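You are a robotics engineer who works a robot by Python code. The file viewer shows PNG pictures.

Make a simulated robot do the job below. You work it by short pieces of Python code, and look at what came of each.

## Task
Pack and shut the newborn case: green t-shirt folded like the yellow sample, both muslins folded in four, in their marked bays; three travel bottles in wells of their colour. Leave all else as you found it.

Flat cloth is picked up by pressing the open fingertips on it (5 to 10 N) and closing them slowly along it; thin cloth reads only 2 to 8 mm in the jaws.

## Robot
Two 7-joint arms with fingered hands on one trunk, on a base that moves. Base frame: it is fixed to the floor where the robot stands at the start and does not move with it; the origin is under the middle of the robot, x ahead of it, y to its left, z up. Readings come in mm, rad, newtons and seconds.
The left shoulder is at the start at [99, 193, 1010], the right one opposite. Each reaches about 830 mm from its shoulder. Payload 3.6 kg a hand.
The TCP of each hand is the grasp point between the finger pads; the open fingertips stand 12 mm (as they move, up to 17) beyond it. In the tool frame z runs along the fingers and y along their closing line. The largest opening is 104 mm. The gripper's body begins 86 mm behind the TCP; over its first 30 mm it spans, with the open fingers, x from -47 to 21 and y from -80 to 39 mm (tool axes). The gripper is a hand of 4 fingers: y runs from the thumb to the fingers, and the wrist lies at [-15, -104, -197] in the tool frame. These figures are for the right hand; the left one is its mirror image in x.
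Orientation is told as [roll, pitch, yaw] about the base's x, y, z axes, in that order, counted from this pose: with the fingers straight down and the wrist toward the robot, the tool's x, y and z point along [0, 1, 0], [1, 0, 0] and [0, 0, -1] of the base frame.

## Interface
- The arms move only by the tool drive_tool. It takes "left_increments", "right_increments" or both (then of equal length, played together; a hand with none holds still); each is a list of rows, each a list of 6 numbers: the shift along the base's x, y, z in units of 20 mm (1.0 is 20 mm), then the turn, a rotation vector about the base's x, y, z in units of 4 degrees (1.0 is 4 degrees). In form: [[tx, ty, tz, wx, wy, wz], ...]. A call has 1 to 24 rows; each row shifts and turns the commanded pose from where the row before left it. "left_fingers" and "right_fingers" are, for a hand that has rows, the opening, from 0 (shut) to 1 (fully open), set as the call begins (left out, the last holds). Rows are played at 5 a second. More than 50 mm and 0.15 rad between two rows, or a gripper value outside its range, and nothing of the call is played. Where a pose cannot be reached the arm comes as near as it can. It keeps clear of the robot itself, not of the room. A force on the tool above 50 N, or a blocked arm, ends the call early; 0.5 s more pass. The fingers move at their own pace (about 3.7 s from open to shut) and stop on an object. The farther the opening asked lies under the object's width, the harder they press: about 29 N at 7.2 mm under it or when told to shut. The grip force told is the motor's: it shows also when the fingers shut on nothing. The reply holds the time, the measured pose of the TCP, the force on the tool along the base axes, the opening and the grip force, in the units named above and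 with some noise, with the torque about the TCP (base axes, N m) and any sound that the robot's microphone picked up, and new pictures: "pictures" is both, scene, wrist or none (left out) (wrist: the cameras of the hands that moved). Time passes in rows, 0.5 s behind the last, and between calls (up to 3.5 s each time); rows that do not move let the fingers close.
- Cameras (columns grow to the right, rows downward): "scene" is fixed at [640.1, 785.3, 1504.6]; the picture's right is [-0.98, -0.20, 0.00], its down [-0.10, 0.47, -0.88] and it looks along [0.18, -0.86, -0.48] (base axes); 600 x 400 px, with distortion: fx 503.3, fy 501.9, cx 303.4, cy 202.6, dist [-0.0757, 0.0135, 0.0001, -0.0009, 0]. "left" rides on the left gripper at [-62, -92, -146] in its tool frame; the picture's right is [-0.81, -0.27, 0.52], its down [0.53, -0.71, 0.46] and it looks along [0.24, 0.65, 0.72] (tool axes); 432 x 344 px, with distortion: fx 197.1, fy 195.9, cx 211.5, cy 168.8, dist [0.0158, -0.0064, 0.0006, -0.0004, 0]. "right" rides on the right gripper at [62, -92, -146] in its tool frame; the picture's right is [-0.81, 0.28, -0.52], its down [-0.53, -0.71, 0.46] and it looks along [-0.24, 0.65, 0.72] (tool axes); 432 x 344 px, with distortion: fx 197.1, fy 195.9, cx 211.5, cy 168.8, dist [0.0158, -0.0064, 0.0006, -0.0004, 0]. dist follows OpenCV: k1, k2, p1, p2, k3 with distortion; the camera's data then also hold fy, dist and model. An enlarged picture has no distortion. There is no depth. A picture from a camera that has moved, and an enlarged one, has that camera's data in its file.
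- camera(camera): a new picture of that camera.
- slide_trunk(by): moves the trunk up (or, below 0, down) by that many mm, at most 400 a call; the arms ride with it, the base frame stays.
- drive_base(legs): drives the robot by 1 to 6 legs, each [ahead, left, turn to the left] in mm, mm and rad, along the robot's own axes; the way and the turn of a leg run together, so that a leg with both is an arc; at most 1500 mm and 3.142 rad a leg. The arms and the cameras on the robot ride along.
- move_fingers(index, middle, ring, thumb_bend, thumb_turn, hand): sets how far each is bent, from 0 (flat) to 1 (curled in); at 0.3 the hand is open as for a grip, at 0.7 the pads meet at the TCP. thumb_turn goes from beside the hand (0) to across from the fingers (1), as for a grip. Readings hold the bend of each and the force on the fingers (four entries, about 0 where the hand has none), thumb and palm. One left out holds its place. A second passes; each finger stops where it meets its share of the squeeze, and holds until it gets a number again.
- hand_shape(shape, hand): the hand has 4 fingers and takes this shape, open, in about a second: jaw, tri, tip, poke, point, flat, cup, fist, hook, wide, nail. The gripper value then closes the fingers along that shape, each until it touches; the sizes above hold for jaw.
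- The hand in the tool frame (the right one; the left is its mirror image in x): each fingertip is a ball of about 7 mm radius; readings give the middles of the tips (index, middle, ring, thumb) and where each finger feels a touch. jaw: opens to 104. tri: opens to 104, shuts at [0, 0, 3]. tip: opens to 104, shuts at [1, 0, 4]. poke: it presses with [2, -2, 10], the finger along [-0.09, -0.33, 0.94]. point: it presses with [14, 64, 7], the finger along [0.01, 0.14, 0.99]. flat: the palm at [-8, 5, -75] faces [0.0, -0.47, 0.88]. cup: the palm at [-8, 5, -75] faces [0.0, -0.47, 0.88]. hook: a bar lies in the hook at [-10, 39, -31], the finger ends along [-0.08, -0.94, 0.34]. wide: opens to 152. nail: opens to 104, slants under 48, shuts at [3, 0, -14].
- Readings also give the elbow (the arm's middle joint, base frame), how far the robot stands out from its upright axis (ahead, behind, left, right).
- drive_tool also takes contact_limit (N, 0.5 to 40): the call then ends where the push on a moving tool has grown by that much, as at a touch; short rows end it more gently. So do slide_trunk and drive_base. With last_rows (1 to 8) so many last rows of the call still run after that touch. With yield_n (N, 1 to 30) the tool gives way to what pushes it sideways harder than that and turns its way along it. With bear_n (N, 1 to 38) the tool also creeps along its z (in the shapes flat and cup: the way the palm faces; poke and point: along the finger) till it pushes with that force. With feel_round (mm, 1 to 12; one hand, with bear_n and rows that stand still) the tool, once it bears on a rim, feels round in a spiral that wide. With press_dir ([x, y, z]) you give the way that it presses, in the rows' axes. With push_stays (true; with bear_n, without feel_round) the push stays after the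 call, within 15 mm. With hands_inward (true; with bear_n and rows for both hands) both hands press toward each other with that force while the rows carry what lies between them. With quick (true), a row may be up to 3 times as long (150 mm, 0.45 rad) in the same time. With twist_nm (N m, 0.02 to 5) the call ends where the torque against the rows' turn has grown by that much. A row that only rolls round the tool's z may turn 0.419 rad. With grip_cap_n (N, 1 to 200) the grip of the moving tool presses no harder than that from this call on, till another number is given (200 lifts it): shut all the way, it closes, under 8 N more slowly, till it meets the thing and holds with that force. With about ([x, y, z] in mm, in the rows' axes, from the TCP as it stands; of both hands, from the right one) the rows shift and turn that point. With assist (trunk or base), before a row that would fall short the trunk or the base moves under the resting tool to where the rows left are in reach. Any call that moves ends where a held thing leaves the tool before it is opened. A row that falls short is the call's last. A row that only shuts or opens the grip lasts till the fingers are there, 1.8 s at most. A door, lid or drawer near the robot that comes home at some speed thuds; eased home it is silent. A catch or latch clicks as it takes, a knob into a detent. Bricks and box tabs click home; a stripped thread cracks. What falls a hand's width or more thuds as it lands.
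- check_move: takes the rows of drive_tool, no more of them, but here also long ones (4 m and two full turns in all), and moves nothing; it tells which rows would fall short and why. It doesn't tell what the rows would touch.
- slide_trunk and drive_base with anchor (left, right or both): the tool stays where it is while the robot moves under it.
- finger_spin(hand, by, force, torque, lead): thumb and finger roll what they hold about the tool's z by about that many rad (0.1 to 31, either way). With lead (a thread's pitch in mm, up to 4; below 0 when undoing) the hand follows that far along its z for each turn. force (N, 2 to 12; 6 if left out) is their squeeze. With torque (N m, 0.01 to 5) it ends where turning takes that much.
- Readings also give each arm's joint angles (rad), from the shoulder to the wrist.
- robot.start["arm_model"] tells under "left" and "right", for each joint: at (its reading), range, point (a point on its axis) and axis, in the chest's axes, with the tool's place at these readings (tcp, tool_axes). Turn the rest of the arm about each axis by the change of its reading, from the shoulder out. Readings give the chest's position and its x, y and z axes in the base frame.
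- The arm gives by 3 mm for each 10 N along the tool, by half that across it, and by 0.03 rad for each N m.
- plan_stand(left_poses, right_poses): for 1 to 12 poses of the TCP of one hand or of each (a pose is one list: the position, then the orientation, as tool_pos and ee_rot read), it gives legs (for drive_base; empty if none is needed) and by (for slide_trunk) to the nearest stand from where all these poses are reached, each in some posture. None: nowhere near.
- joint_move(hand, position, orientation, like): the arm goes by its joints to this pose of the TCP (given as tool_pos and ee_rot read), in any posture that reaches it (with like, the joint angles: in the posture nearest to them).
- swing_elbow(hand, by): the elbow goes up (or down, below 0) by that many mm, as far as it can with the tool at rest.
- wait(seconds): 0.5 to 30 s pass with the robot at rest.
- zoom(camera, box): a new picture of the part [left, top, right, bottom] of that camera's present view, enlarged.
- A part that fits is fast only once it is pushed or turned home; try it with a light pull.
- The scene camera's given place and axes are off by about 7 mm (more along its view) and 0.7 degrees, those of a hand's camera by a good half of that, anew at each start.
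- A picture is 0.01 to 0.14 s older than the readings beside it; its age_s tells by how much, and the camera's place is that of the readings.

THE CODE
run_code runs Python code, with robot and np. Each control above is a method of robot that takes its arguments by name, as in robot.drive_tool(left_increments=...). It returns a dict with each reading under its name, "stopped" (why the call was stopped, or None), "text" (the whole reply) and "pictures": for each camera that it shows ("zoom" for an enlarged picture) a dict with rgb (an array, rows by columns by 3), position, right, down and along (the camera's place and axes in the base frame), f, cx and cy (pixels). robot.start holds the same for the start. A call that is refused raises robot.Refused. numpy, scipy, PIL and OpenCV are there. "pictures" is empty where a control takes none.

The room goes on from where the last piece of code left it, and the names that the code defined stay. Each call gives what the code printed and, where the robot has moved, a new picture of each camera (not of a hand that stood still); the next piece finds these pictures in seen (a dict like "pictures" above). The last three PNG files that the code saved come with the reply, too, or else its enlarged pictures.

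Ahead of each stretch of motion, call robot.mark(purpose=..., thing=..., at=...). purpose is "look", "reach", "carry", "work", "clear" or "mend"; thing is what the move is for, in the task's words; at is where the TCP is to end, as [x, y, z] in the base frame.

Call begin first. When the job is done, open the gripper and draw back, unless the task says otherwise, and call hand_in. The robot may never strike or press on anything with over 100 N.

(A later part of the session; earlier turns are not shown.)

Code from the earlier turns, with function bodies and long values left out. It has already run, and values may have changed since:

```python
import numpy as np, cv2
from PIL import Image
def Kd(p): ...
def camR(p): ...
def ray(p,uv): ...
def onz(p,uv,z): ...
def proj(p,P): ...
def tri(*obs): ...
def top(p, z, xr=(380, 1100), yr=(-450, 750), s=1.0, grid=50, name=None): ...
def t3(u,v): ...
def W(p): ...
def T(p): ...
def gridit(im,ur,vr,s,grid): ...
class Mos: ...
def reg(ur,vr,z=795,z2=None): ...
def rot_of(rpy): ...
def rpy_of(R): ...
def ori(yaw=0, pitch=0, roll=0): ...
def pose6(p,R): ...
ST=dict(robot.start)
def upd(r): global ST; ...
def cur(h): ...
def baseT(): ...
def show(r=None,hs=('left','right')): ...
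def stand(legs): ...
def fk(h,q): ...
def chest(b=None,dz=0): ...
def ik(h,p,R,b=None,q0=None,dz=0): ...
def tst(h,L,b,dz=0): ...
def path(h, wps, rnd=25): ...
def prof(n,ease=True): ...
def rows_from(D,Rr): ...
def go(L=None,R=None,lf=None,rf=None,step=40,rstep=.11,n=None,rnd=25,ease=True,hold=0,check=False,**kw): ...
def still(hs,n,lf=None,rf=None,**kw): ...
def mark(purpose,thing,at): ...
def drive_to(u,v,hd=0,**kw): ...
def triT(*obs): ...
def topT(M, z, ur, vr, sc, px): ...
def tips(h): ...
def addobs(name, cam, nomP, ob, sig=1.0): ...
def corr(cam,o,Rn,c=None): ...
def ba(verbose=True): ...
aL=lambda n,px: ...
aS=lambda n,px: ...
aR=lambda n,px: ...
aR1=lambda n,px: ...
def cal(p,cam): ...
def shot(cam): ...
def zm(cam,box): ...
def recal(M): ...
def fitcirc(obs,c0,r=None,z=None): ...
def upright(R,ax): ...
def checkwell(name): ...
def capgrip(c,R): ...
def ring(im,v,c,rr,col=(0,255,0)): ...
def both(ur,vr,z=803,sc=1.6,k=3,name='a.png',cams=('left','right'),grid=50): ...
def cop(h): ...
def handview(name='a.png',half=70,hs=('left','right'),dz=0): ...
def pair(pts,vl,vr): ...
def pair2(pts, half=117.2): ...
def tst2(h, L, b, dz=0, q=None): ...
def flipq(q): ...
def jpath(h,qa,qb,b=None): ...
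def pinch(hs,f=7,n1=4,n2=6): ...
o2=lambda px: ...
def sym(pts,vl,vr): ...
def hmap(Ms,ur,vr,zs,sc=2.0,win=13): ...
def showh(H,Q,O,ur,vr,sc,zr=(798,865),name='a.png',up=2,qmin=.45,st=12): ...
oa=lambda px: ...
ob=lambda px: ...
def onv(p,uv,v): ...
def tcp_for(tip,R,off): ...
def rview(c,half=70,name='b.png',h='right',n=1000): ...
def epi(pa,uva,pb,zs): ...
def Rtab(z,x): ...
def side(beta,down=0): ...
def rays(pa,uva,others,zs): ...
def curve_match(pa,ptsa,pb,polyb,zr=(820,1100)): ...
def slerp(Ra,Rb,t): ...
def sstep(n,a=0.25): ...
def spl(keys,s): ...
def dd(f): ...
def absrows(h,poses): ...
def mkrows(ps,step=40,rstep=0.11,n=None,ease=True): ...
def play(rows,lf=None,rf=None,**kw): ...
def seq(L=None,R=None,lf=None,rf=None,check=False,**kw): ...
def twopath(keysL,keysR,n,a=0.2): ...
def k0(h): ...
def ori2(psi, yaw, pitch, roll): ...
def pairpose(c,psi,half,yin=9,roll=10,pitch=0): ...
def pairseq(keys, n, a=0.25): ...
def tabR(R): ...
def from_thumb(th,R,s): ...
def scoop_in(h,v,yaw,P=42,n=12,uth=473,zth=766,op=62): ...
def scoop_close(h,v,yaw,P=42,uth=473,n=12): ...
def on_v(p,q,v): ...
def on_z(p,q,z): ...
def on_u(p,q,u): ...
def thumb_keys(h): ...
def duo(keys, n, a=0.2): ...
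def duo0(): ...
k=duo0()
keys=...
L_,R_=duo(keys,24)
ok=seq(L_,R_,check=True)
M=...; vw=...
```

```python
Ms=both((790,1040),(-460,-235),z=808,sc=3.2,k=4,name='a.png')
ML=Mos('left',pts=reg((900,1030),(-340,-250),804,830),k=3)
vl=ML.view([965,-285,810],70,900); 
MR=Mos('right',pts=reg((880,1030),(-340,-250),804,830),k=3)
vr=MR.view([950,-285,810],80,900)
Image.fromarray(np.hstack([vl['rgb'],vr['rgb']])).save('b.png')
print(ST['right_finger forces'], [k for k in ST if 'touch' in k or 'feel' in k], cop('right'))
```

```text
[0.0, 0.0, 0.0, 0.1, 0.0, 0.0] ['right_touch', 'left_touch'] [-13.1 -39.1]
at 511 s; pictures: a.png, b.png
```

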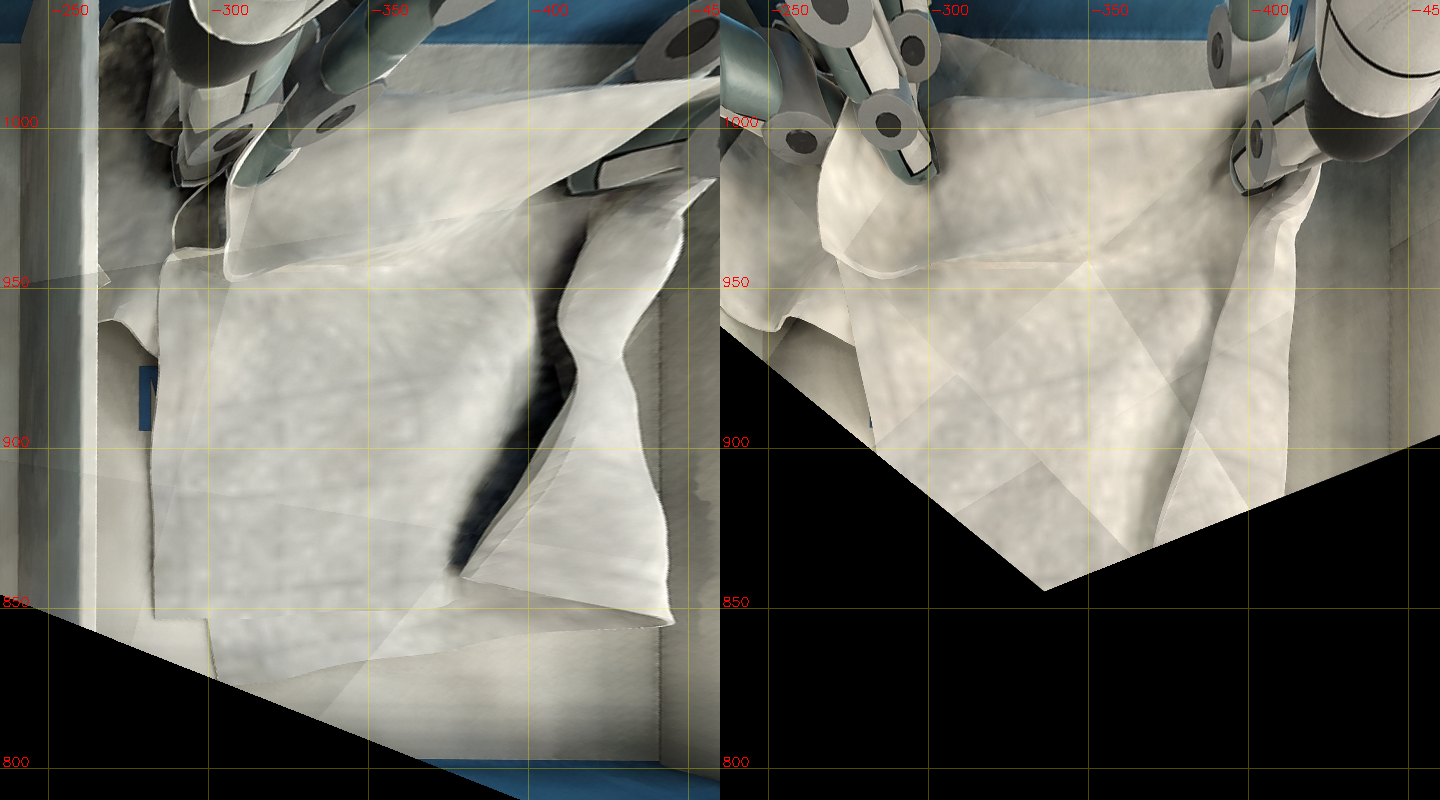

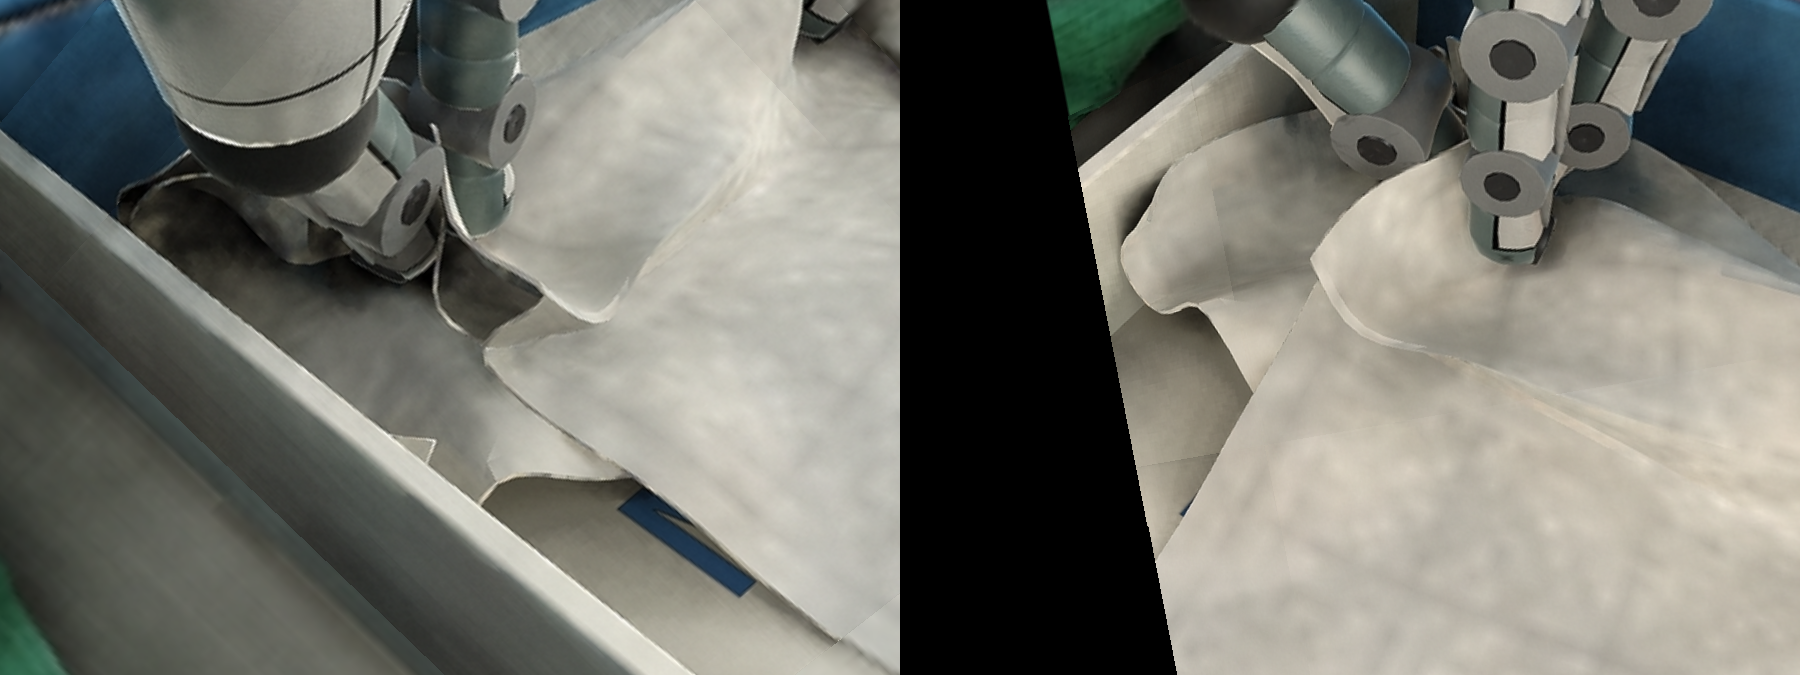

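```python
print(ST['right_touch'],ST['left_touch'])
k=duo0()
keys=[k,
 [.2,966,-344,875,0,103,-70,20,8,8,0],
 [.45,915,-344,960,0,102,-74,22,8,4,0],
 [.68,845,-344,1012,0,102,-77,22,8,0,0],
 [.86,778,-344,1026,0,102,-78,22,8,-2,0],
 [1,732,-344,1022,0,102,-78,22,8,-3,0]]
L_,R_=duo(keys,18)
ok=seq(L_,R_,check=True)
if ok:
    mark('mend','white muslin',[732,-344,1022])
    r=seq(L_,R_)
    handview('a.png',half=150,dz=-70)
    M=Mos('scene',pts=reg((650,900),(-450,-250),800,1050),k=4)
    vw=M.view([750,-345,930],200,800); Image.fromarray(vw['rgb']).save('c.png')
```

```text
[[4.4, 9.4, 3.8], [-9.4, 10.1, 3.3], None, [0.5, -11.3, 3.1]] [None, None, None, [3.6, -19.9, 11.2]]
left 18 max step 28.9 max rot 0.024
right 18 max step 28.9 max rot 0.022
every row is in reach
left p [ 732.6 -293.  1021.8] yaw/pitch/roll [-78.   21.7  -0.1] F [-0.2 -0.8  0. ] open 0.0 grip 28.6 ff [0.0, 0.0, 0.0, 0.1, 0.1, 0.0] elb [ 572.  100. 1046.]
right p [ 732.  -395.5 1018.2] yaw/pitch/roll [ 8.  -3.1  0. ] F [ 0.2  1.3 -0.2] open 0.0 grip 28.2 ff [0.0, 0.0, 0.0, 0.0, 0.0, 0.0] elb [ 560. -685. 1127.]
t 515.6 base [ 2.433e+02 -3.002e+02  2.000e-01]
  > left joints allow a turn about the tool's z of: [2.618, -3.316]
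  > right joints allow a turn about the tool's z of: [1.222, -2.443]
at 516 s; pictures: scene, right, left, a.png, c.png
```

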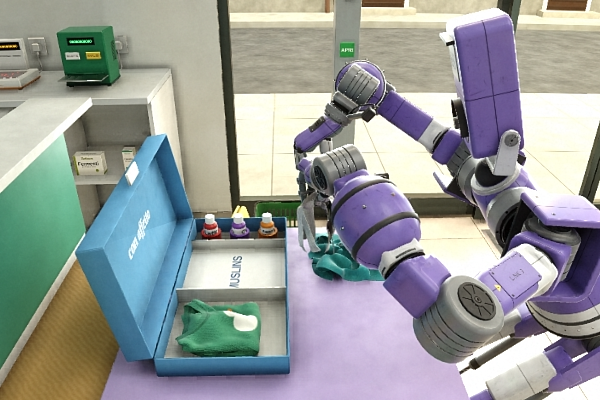

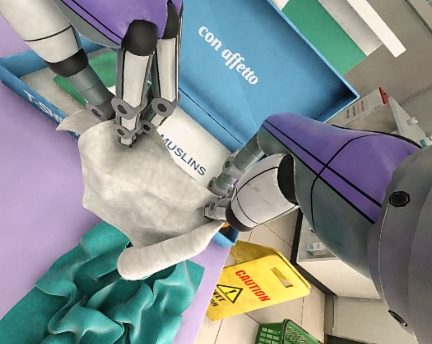

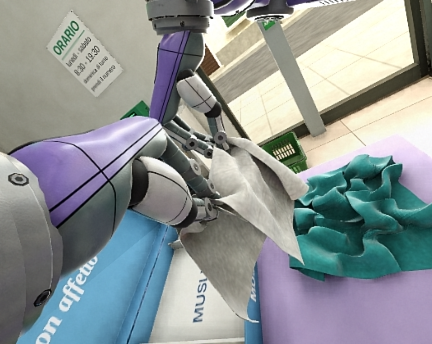

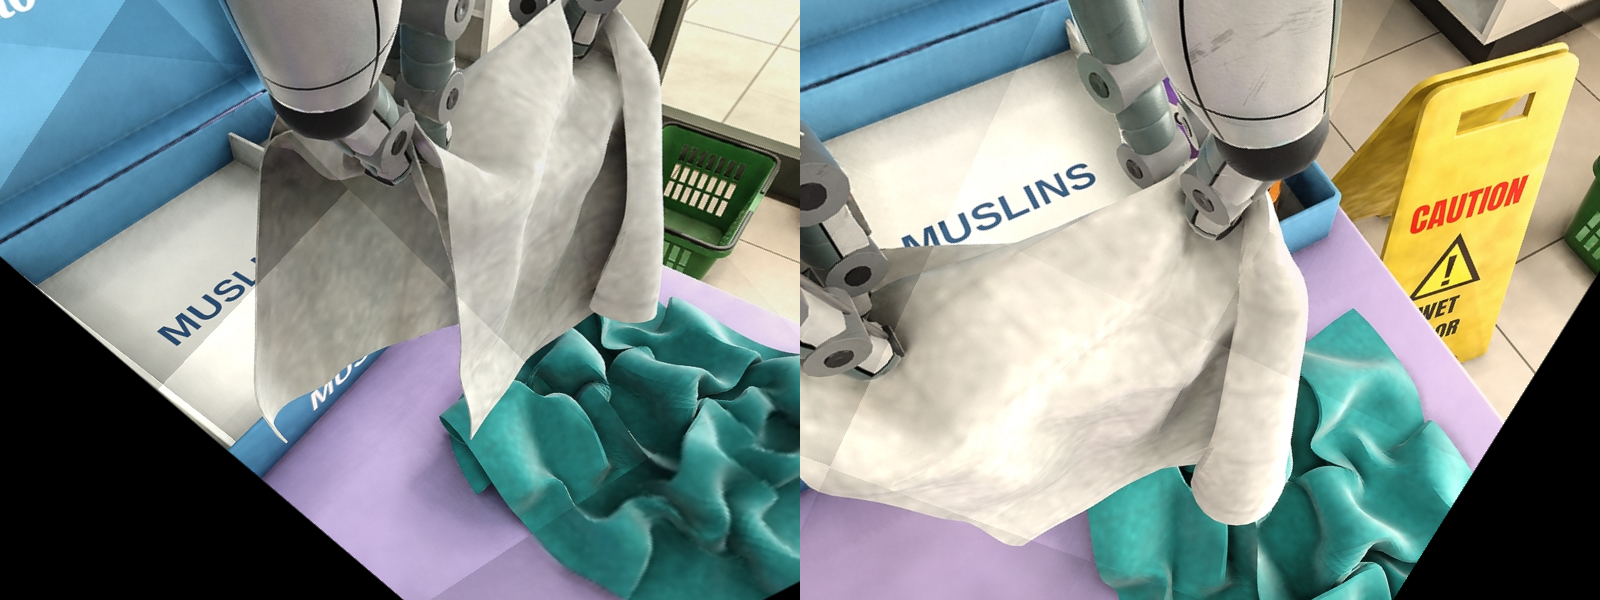

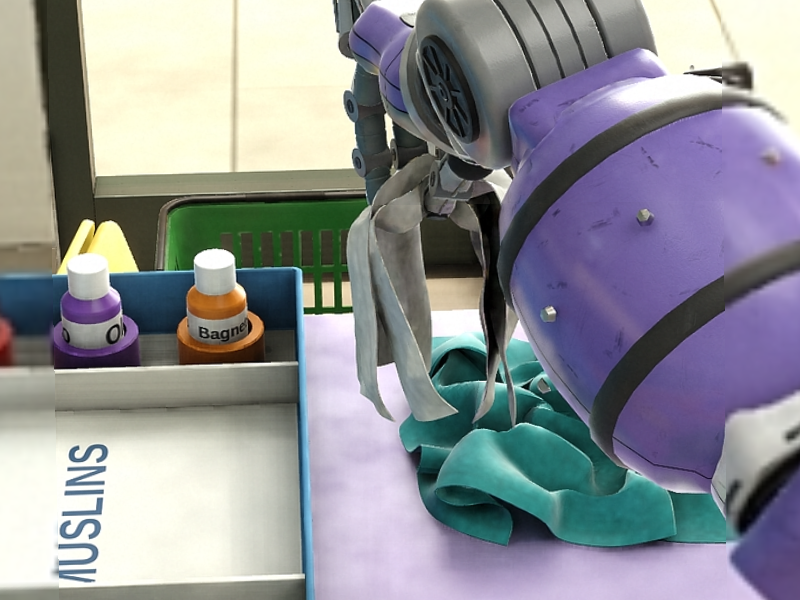

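```python
def hv(h,half=150,dz=0,n=800):
    p,R=cur(h); c=p+[0,0,dz]; M=Mos(h,pts=W(c+half*np.array([[a,b,d] for a in(-1,1) for b in (-1,1) for d in (-.3,.3)])),k=3)
    return M.view(c,half,n)
vl=hv('left',150,-70); vr=hv('right',150,-70)
for a,b in [((287,442),(457,412)),((287,442),(395,421)),((472,438),(473,421)),((472,438),(513,426))]:
    print(a,b,triT((vl,a),(vw,b)))
print(triT((vl,(472,438)),(vr,(1020-800,545))))
print(triT((vl,(620,318)),(vr,(1240-800,522))))
```

```text
(287, 442) (457, 412) (array([ 731.5, -228.5,  939.8]), [0.3, 0.3])
(287, 442) (395, 421) (array([ 751.2, -240.4,  920.4]), [10.1, 10.1])
(472, 438) (473, 421) (array([ 707.3, -306.4,  875.3]), [10.0, 10.0])
(472, 438) (513, 426) (array([ 696.6, -296.7,  883.9]), [0.8, 0.8])
(array([ 695.3, -293.2,  889.5]), [0.7, 0.7])
(array([ 663.7, -372.3,  912.1]), [4.5, 4.5])
at 516 s; pictures: 2697_zoom.png, 2698_zoom.png, 2699_zoom.png
```

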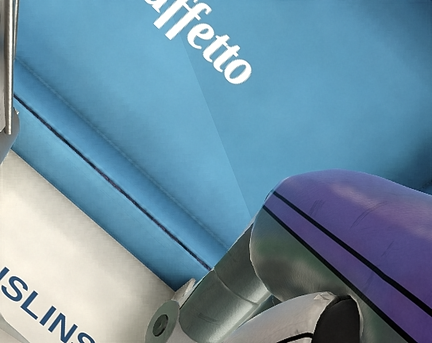

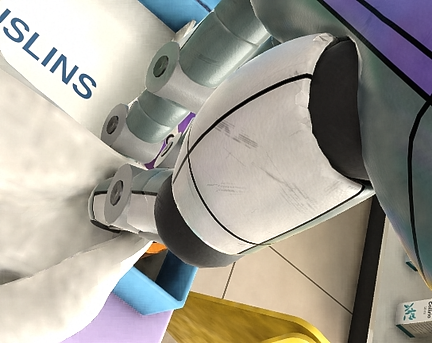

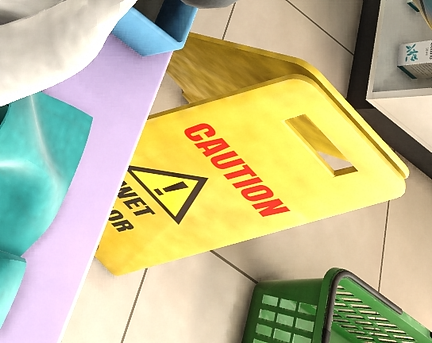

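```python
MLh=Mos('left',pts=reg((660,790),(-420,-220),860,1040),k=4)
vl=MLh.view([735,-290,960],110,900)
MS=Mos('scene',pts=reg((660,800),(-420,-220),860,1040),k=6)
vs=MS.view([735,-290,960],110,900)
MRh=Mos('right',pts=reg((660,790),(-420,-220),860,1040),k=4)
vr=MRh.view([735,-300,960],140,900)
Image.fromarray(vl['rgb']).save('a.png'); Image.fromarray(vs['rgb']).save('b.png'); Image.fromarray(vr['rgb']).save('c.png')
for v_ in (vl,vs,vr): print(T(v_['position']).round(0))
```

```text
[ 639. -168. 1124.]
[ 812.  606. 1504.]
[ 639. -344. 1167.]
at 516 s; pictures: a.png, b.png, c.png
```

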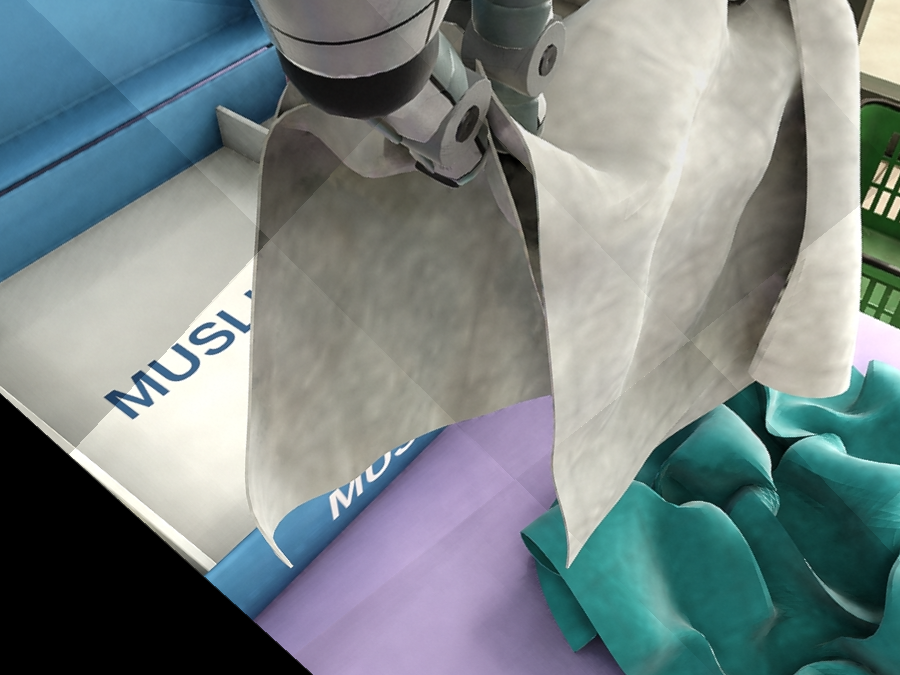

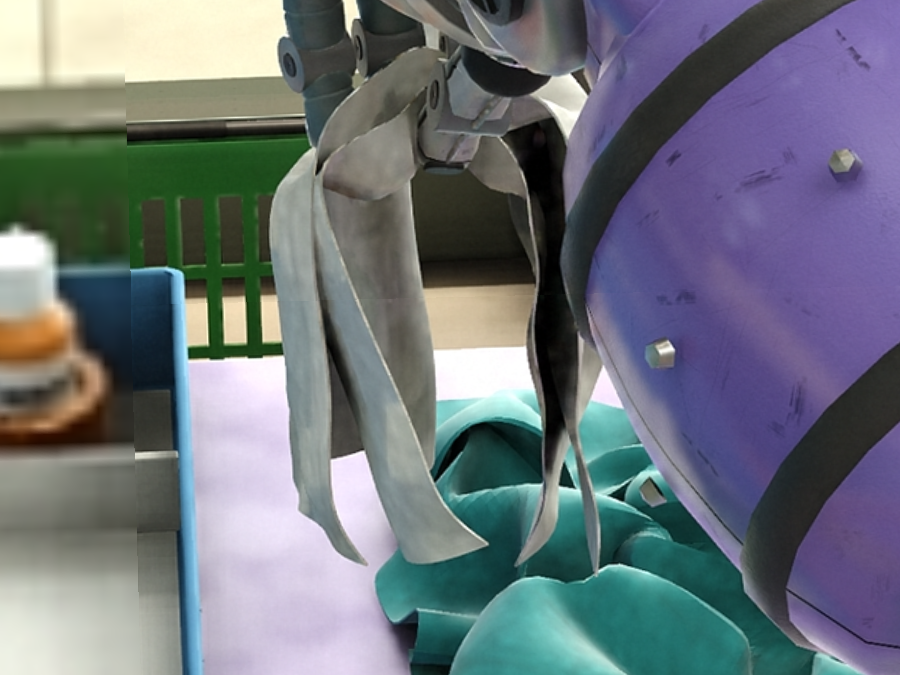

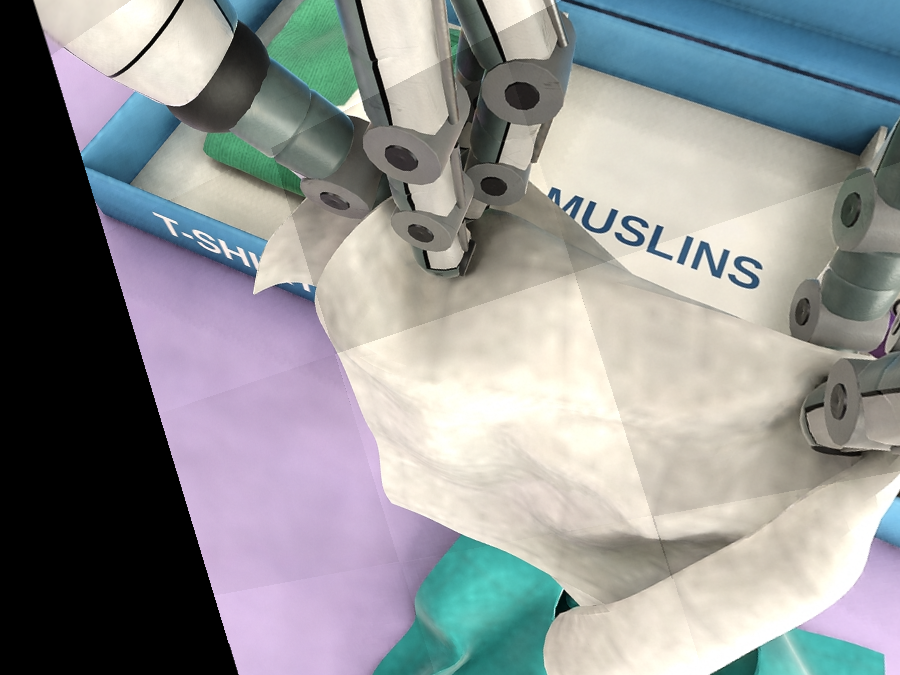

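```python
print('front inner tip',triT((vl,(291,567)),(vs,(488,545))),triT((vl,(291,567)),(vr,(254,294))),triT((vs,(488,545)),(vr,(254,294))))
print('front outer tip?',triT((vs,(366,565)),(vr,(254,294))),triT((vs,(366,565)),(vl,(291,567))))
print('rear tip',triT((vl,(569,568)),(vs,(596,574))),triT((vl,(569,568)),(vr,(391,502))))
# front inner layer: left edge and hem
e_l=[(275,122),(262,160),(256,250),(250,350),(247,450),(252,515),(291,567)]
e_s=[(320,185),(335,250),(365,320),(400,400),(430,470),(445,510),(488,545)]
print(curve_match(vl,e_l,vs,e_s,(850,1040)))
```

```text
front inner tip (array([ 731.3, -227.9,  940.2]), [0.2, 0.2]) (array([ 730.2, -227.1,  942.3]), [0.2, 0.2]) (array([ 731.2, -226.5,  941.1]), [0.3, 0.3])
front outer tip? (array([ 747.8, -223.8,  933.6]), [13.2, 13.2]) (array([ 751.4, -240. ,  920.2]), [10.1, 10.1])
rear tip (array([ 696.5, -296.4,  883.1]), [0.6, 0.6]) (array([ 695.4, -293.4,  888.1]), [0.6, 0.6])
(275, 122) [ 767.6 -273.5 1016.8] 12.9
(262, 160) [ 766.2 -267.4 1011.4] 0.4
(256, 250) [ 761.5 -257.9  996.1] 0.4
(250, 350) [ 754.3 -246.   980.2] 0.6
(247, 450) [ 746.4 -234.2  964. ] 1.1
(252, 515) [ 741.4 -228.1  951. ] 1.0
(291, 567) [ 731.  -227.7  940.5] 2.0
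None
at 516 s; pictures: none, as the robot has not moved
```

```python
k=duo0()
keys=[k,
 [.22,738,-346,968,0,102,-78,26,8,0,0],
 [.45,760,-348,922,0,102,-78,30,8,3,0],
 [.68,800,-348,890,0,102,-77,30,8,6,0],
 [.85,845,-346,876,0,103,-76,28,8,8,0],
 [1,885,-345,868,0,103,-75,26,8,10,0]]
L_,R_=duo(keys,18)
ok=seq(L_,R_,check=True)
if ok:
    mark('carry','white muslin',[980,-344,828])
    r=seq(L_,R_)
    vl=hv('left',170,-30); vr=hv('right',170,-30)
    Image.fromarray(np.hstack([vl['rgb'],vr['rgb']])).save('a.png')
    Ms=both((700,940),(-460,-220),z=846,sc=3,k=4,name='b.png')
```

```text
left 18 max step 19.4 max rot 0.026
right 18 max step 19.4 max rot 0.016
every row is in reach
left p [ 884.4 -293.3  868.1] yaw/pitch/roll [-75.   26.1   0. ] F [-0.5 -0.9 -0.4] open 0.0 grip 28.8 ff [0.1, 0.0, 0.0, 0.0, 0.0, 0.0] elb [612.  39. 954.]
right p [ 883.3 -396.3  868. ] yaw/pitch/roll [ 8. 10.  0.] F [0.9 1.4 0.8] open 0.0 grip 28.7 ff [0.1, 0.1, 0.0, 0.0, 0.0, 0.0] elb [ 596. -675. 1035.]
t 520.9 base [ 2.433e+02 -3.002e+02  2.000e-01]
  > left joints allow a turn about the tool's z of: [0.873, -0.524]
  > right joints allow a turn about the tool's z of: [2.443, -2.269]
at 521 s; pictures: scene, right, left, a.png, b.png
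```

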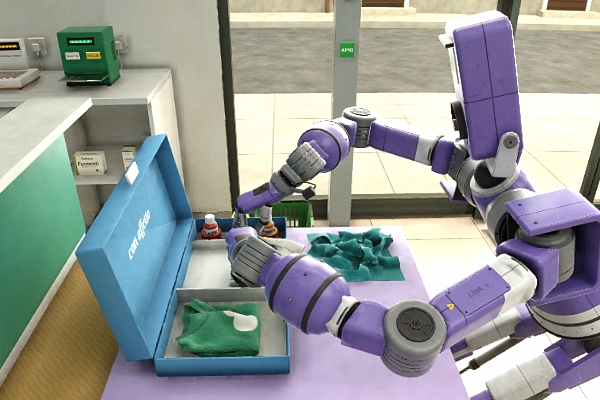

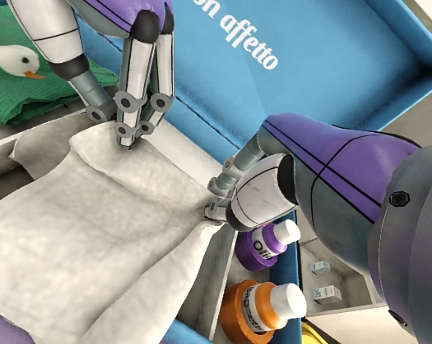

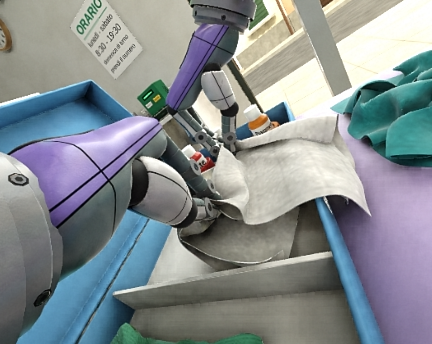

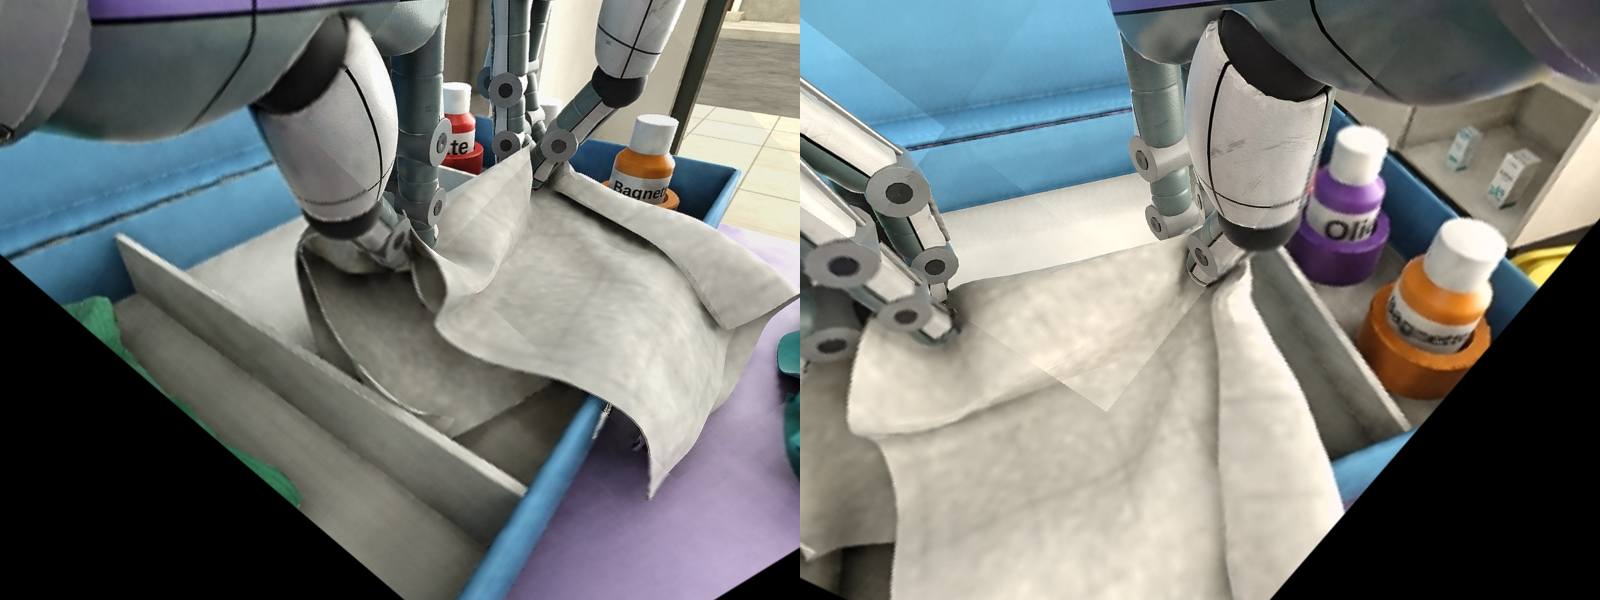

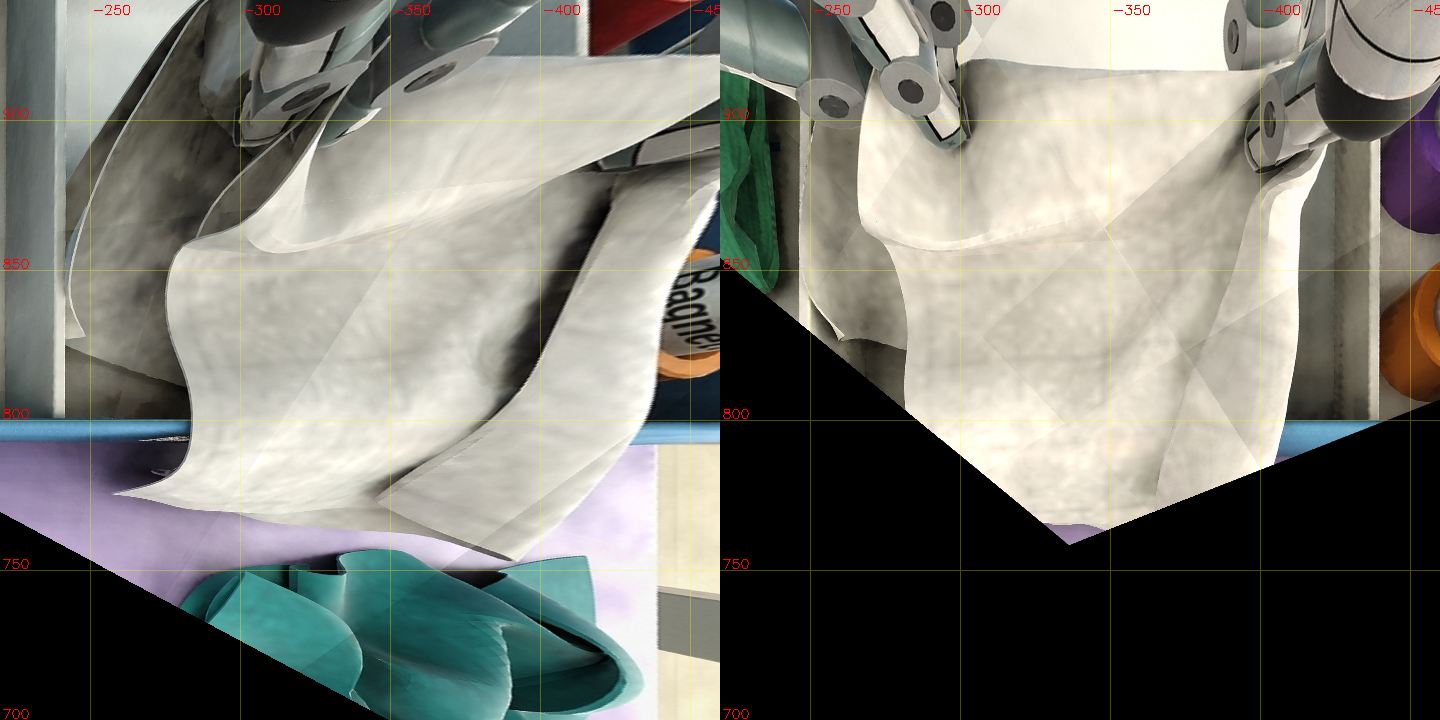

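```python
k=duo0()
keys=[k,
 [.35,898,-344,925,0,102,-76,27,16,6,0],
 [.7,922,-344,982,0,102,-77,28,28,2,0],
 [1,950,-344,1005,0,102,-78,28,36,0,0]]
L_,R_=duo(keys,12)
ok=seq(L_,R_,check=True)
if ok:
    mark('mend','white muslin',[950,-344,1005])
    r=seq(L_,R_)
    vl=hv('left',150,-70); vr=hv('right',150,-70)
    Image.fromarray(np.hstack([vl['rgb'],vr['rgb']])).save('a.png')
    MS=Mos('scene',pts=reg((860,1040),(-420,-220),840,1030),k=6)
    vs=MS.view([950,-320,930],140,900); Image.fromarray(vs['rgb']).save('b.png')
```

```text
left 12 max step 19.3 max rot 0.008
right 12 max step 19.3 max rot 0.068
every row is in reach
left p [ 950.1 -293.  1005.1] yaw/pitch/roll [-78.1  27.8   0. ] F [-0.9 -1.6  0. ] open 0.0 grip 29.2 ff [0.0, 0.0, 0.0, 0.1, 0.1, 0.0] elb [ 649.  -79. 1057.]
right p [ 949.9 -394.6 1004.8] yaw/pitch/roll [35.9  0.1  0.2] F [0.5 2.  0.1] open 0.0 grip 28.8 ff [0.0, 0.1, 0.0, 0.1, 0.0, 0.0] elb [ 631. -582. 1094.]
t 524.0 base [ 2.433e+02 -3.002e+02  2.000e-01]
  > left joints allow a turn about the tool's z of: [0.0, -2.443]
  > right joints allow a turn about the tool's z of: [1.571, -0.349]
at 526 s; pictures: scene, right, left, a.png, b.png
```

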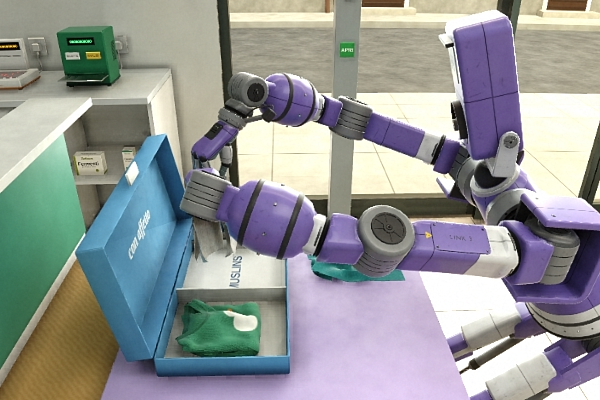

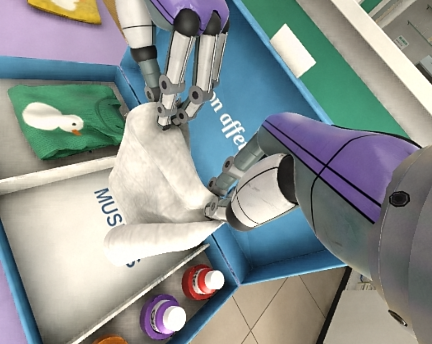

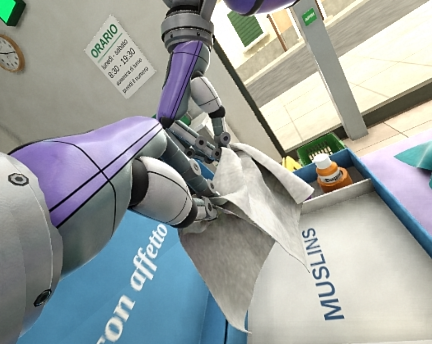

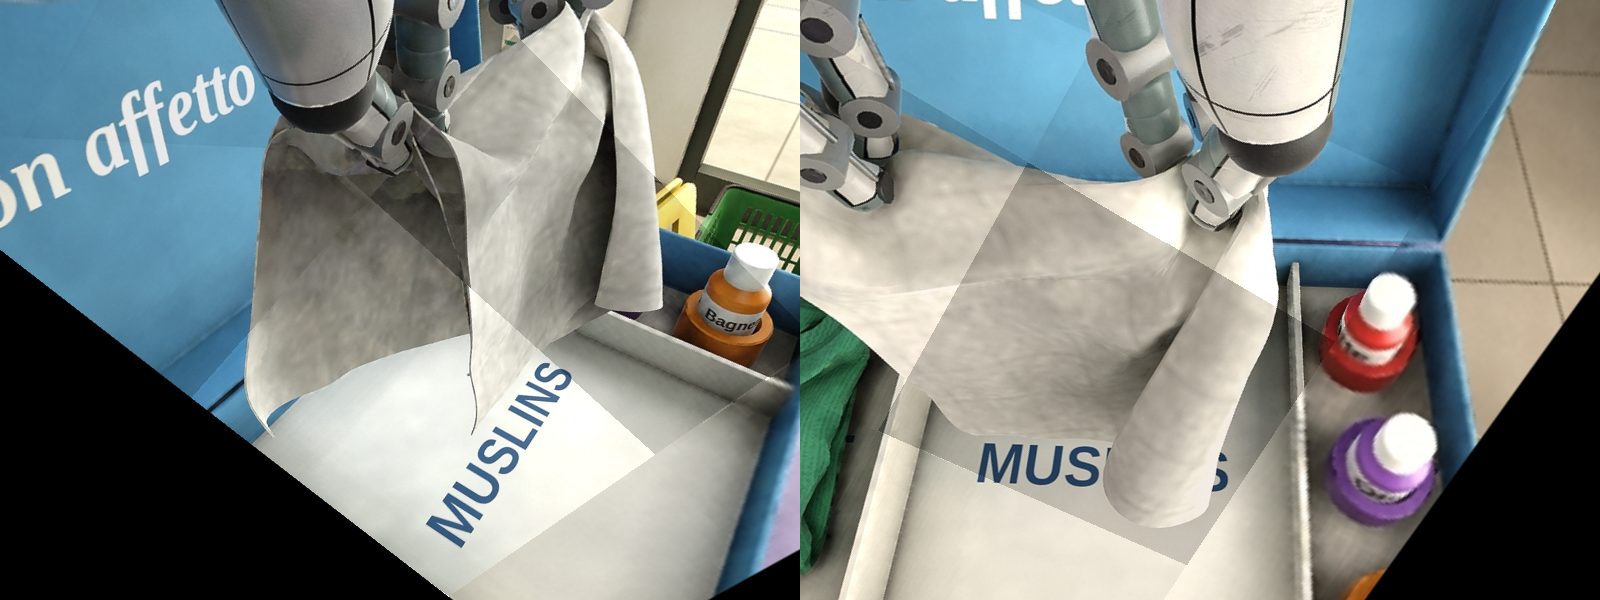

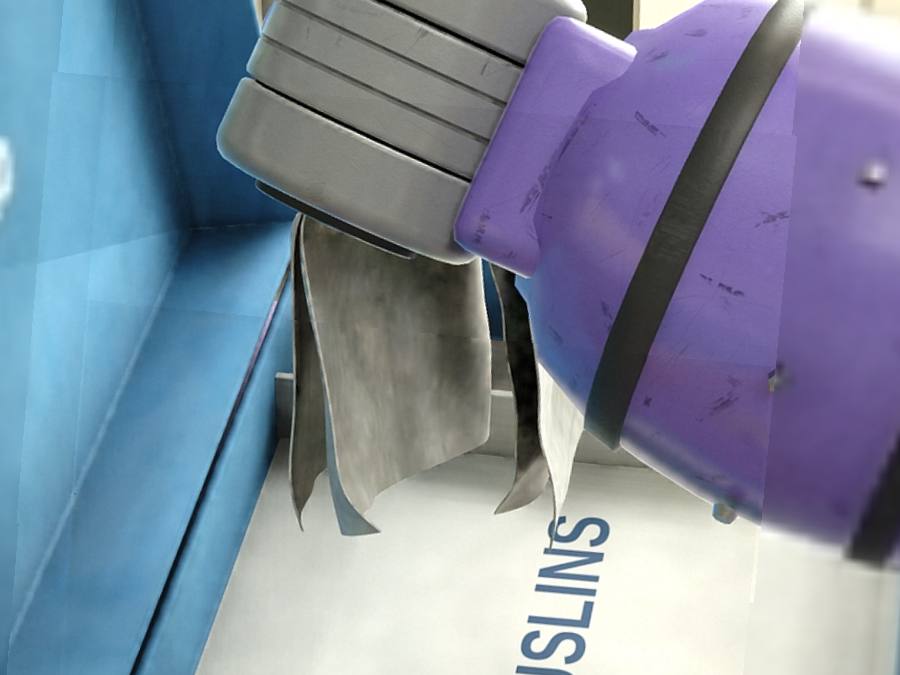

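```python
k=duo0()
keys=[k,
 [.35,880,-344,1030,0,101,-78,30,24,0,12],
 [.7,795,-344,1040,0,98,-78,33,8,-3,28],
 [1,735,-344,1030,0,94,-78,36,0,-5,42]]
L_,R_=duo(keys,14)
ok=seq(L_,R_,check=True)
if ok:
    mark('mend','white muslin',[735,-344,1030])
    r=seq(L_,R_)
    vl=hv('left',150,-70); vr=hv('right',150,-70)
    Image.fromarray(np.hstack([vl['rgb'],vr['rgb']])).save('a.png')
    MS=Mos('scene',pts=reg((660,800),(-420,-220),840,1060),k=6)
    vs=MS.view([735,-320,950],140,900); Image.fromarray(vs['rgb']).save('b.png')
```

```text
left 14 max step 22.3 max rot 0.015
right 14 max step 21.8 max rot 0.076
every row is in reach
left p [ 734.7 -296.8 1050.9] yaw/pitch/roll [-77.9  36.   -0. ] F [-0.4 -0.3 -0.4] open 0.0 grip 28.5 ff [0.0, 0.1, 0.1, 0.1, 0.0, 0.0] elb [ 560.  116. 1021.]
right p [ 735.8 -391.6 1008.7] yaw/pitch/roll [-0.1 -5.2 -0.4] F [0.  1.2 0.2] open 0.0 grip 28.6 ff [0.0, 0.0, 0.1, 0.0, 0.0, 0.0] elb [ 571. -670. 1129.]
t 529.3 base [ 2.433e+02 -3.002e+02  2.000e-01]
  > left joints allow a turn about the tool's z of: [2.793, -3.316]
  > right joints allow a turn about the tool's z of: [1.222, -2.618]
at 530 s; pictures: scene, right, left, a.png, b.png
```

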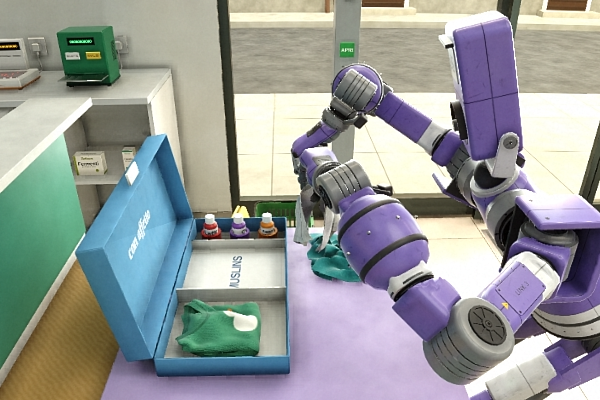

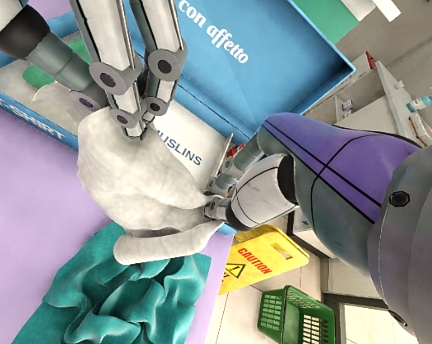

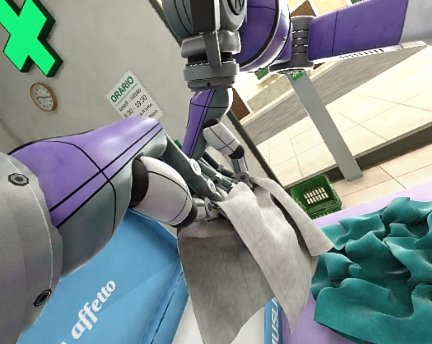

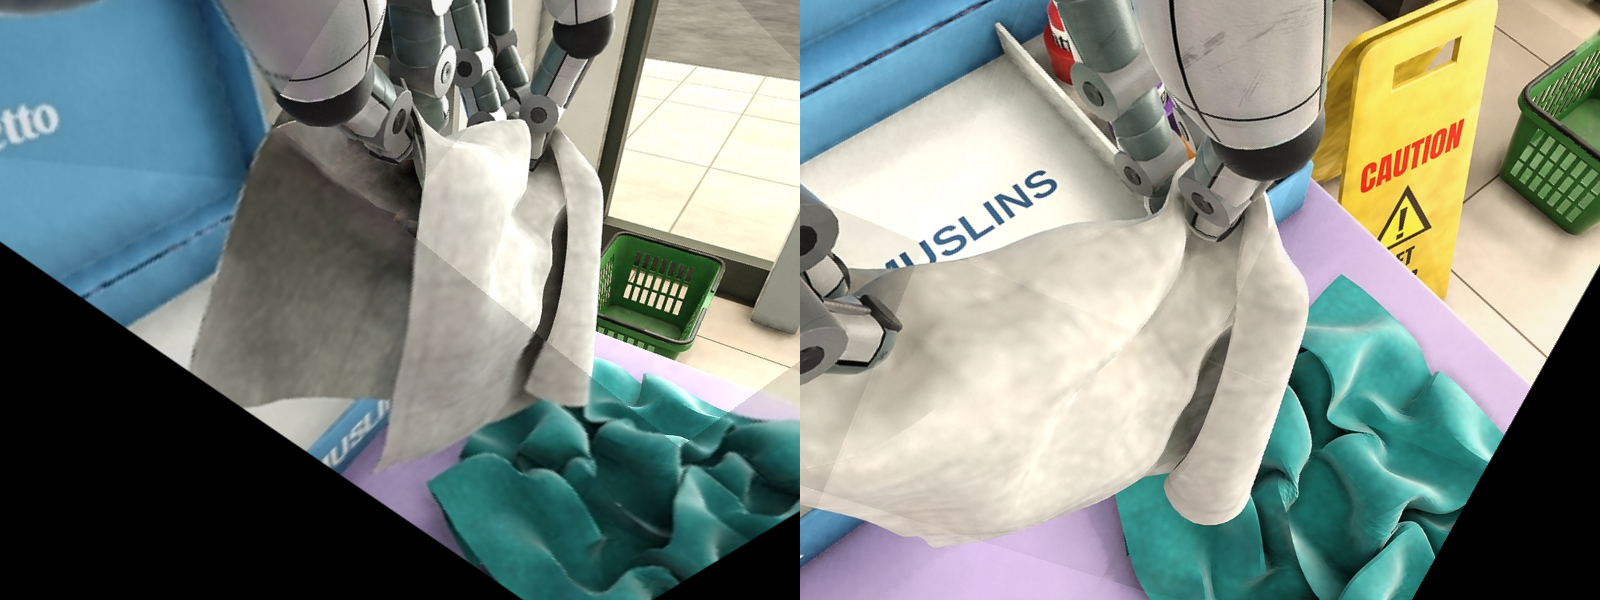

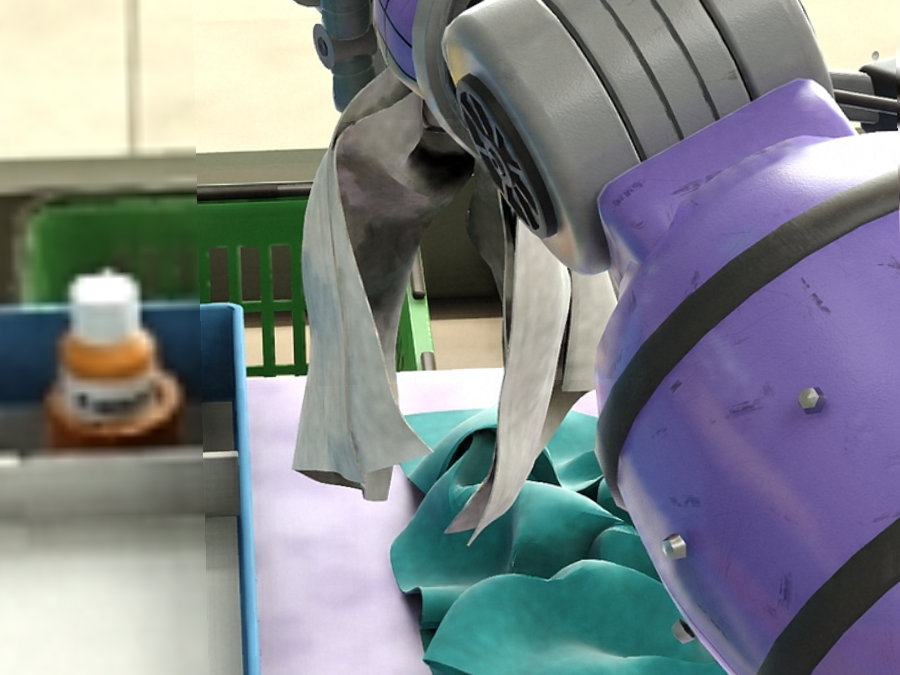

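```python
kl,kr=k0('left'),k0('right')
KL=[kl,[.2,734,-298,975,-78,33,0],[.38,744,-302,912,-77,31,0],[.52,778,-304,878,-76,30,0],[.66,826,-305,868,-75,29,0],[.8,880,-305,856,-73,26,0],[.92,926,-305,838,-71,22,0],[1,952,-305,826,-70,20,0]]
KR=[kr,[.2,744,-397,964,2,-2,0],[.38,768,-399,920,5,2,0],[.52,812,-399,892,7,5,0],[.66,864,-399,878,8,8,0],[.8,918,-399,862,8,9,0],[.92,964,-399,842,8,9,0],[1,990,-399,831,8,8,0]]
L_,R_=twopath(KL,KR,24)
print([round(np.linalg.norm(a[0]-b[0])) for a,b in zip(L_,R_)])
ok=seq(L_,R_,check=True)
if ok:
    mark('carry','white muslin',[971,-352,828])
    r=seq(L_,R_)
    vl=hv('left',170,-10); vr=hv('right',170,-10)
    Image.fromarray(np.hstack([vl['rgb'],vr['rgb']])).save('a.png')
    Ms=both((780,1040),(-460,-235),z=808,sc=3.2,k=4,name='b.png')
```

```text
[103, 103, 102, 101, 100, 100, 100, 100, 100, 100, 101, 102, 102, 102, 102, 102, 102, 102, 102, 101, 101, 101, 102, 102]
left 24 max step 20.9 max rot 0.033
right 24 max step 21.3 max rot 0.026
every row is in reach
left p [ 952.1 -304.9  826.8] yaw/pitch/roll [-70.   20.1   0.2] F [-0.6 -0.7  0.6] open 0.0 grip 28.8 ff [0.0, 0.1, 0.0, 0.0, 0.1, 0.0] elb [641. -34. 963.]
right p [ 988.7 -398.9  831.7] yaw/pitch/roll [7.9 8.4 0. ] F [-0.2  1.2  0.8] open 0.0 grip 28.7 ff [0.1, 0.0, 0.0, 0.1, 0.0, 0.0] elb [ 632. -610. 1017.]
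t 534.9 base [ 2.433e+02 -3.002e+02  2.000e-01]
  > left joints allow a turn about the tool's z of: [0.175, -0.524]
  > right joints allow a turn about the tool's z of: [1.396, -1.047]
at 535 s; pictures: scene, right, left, a.png, b.png
```

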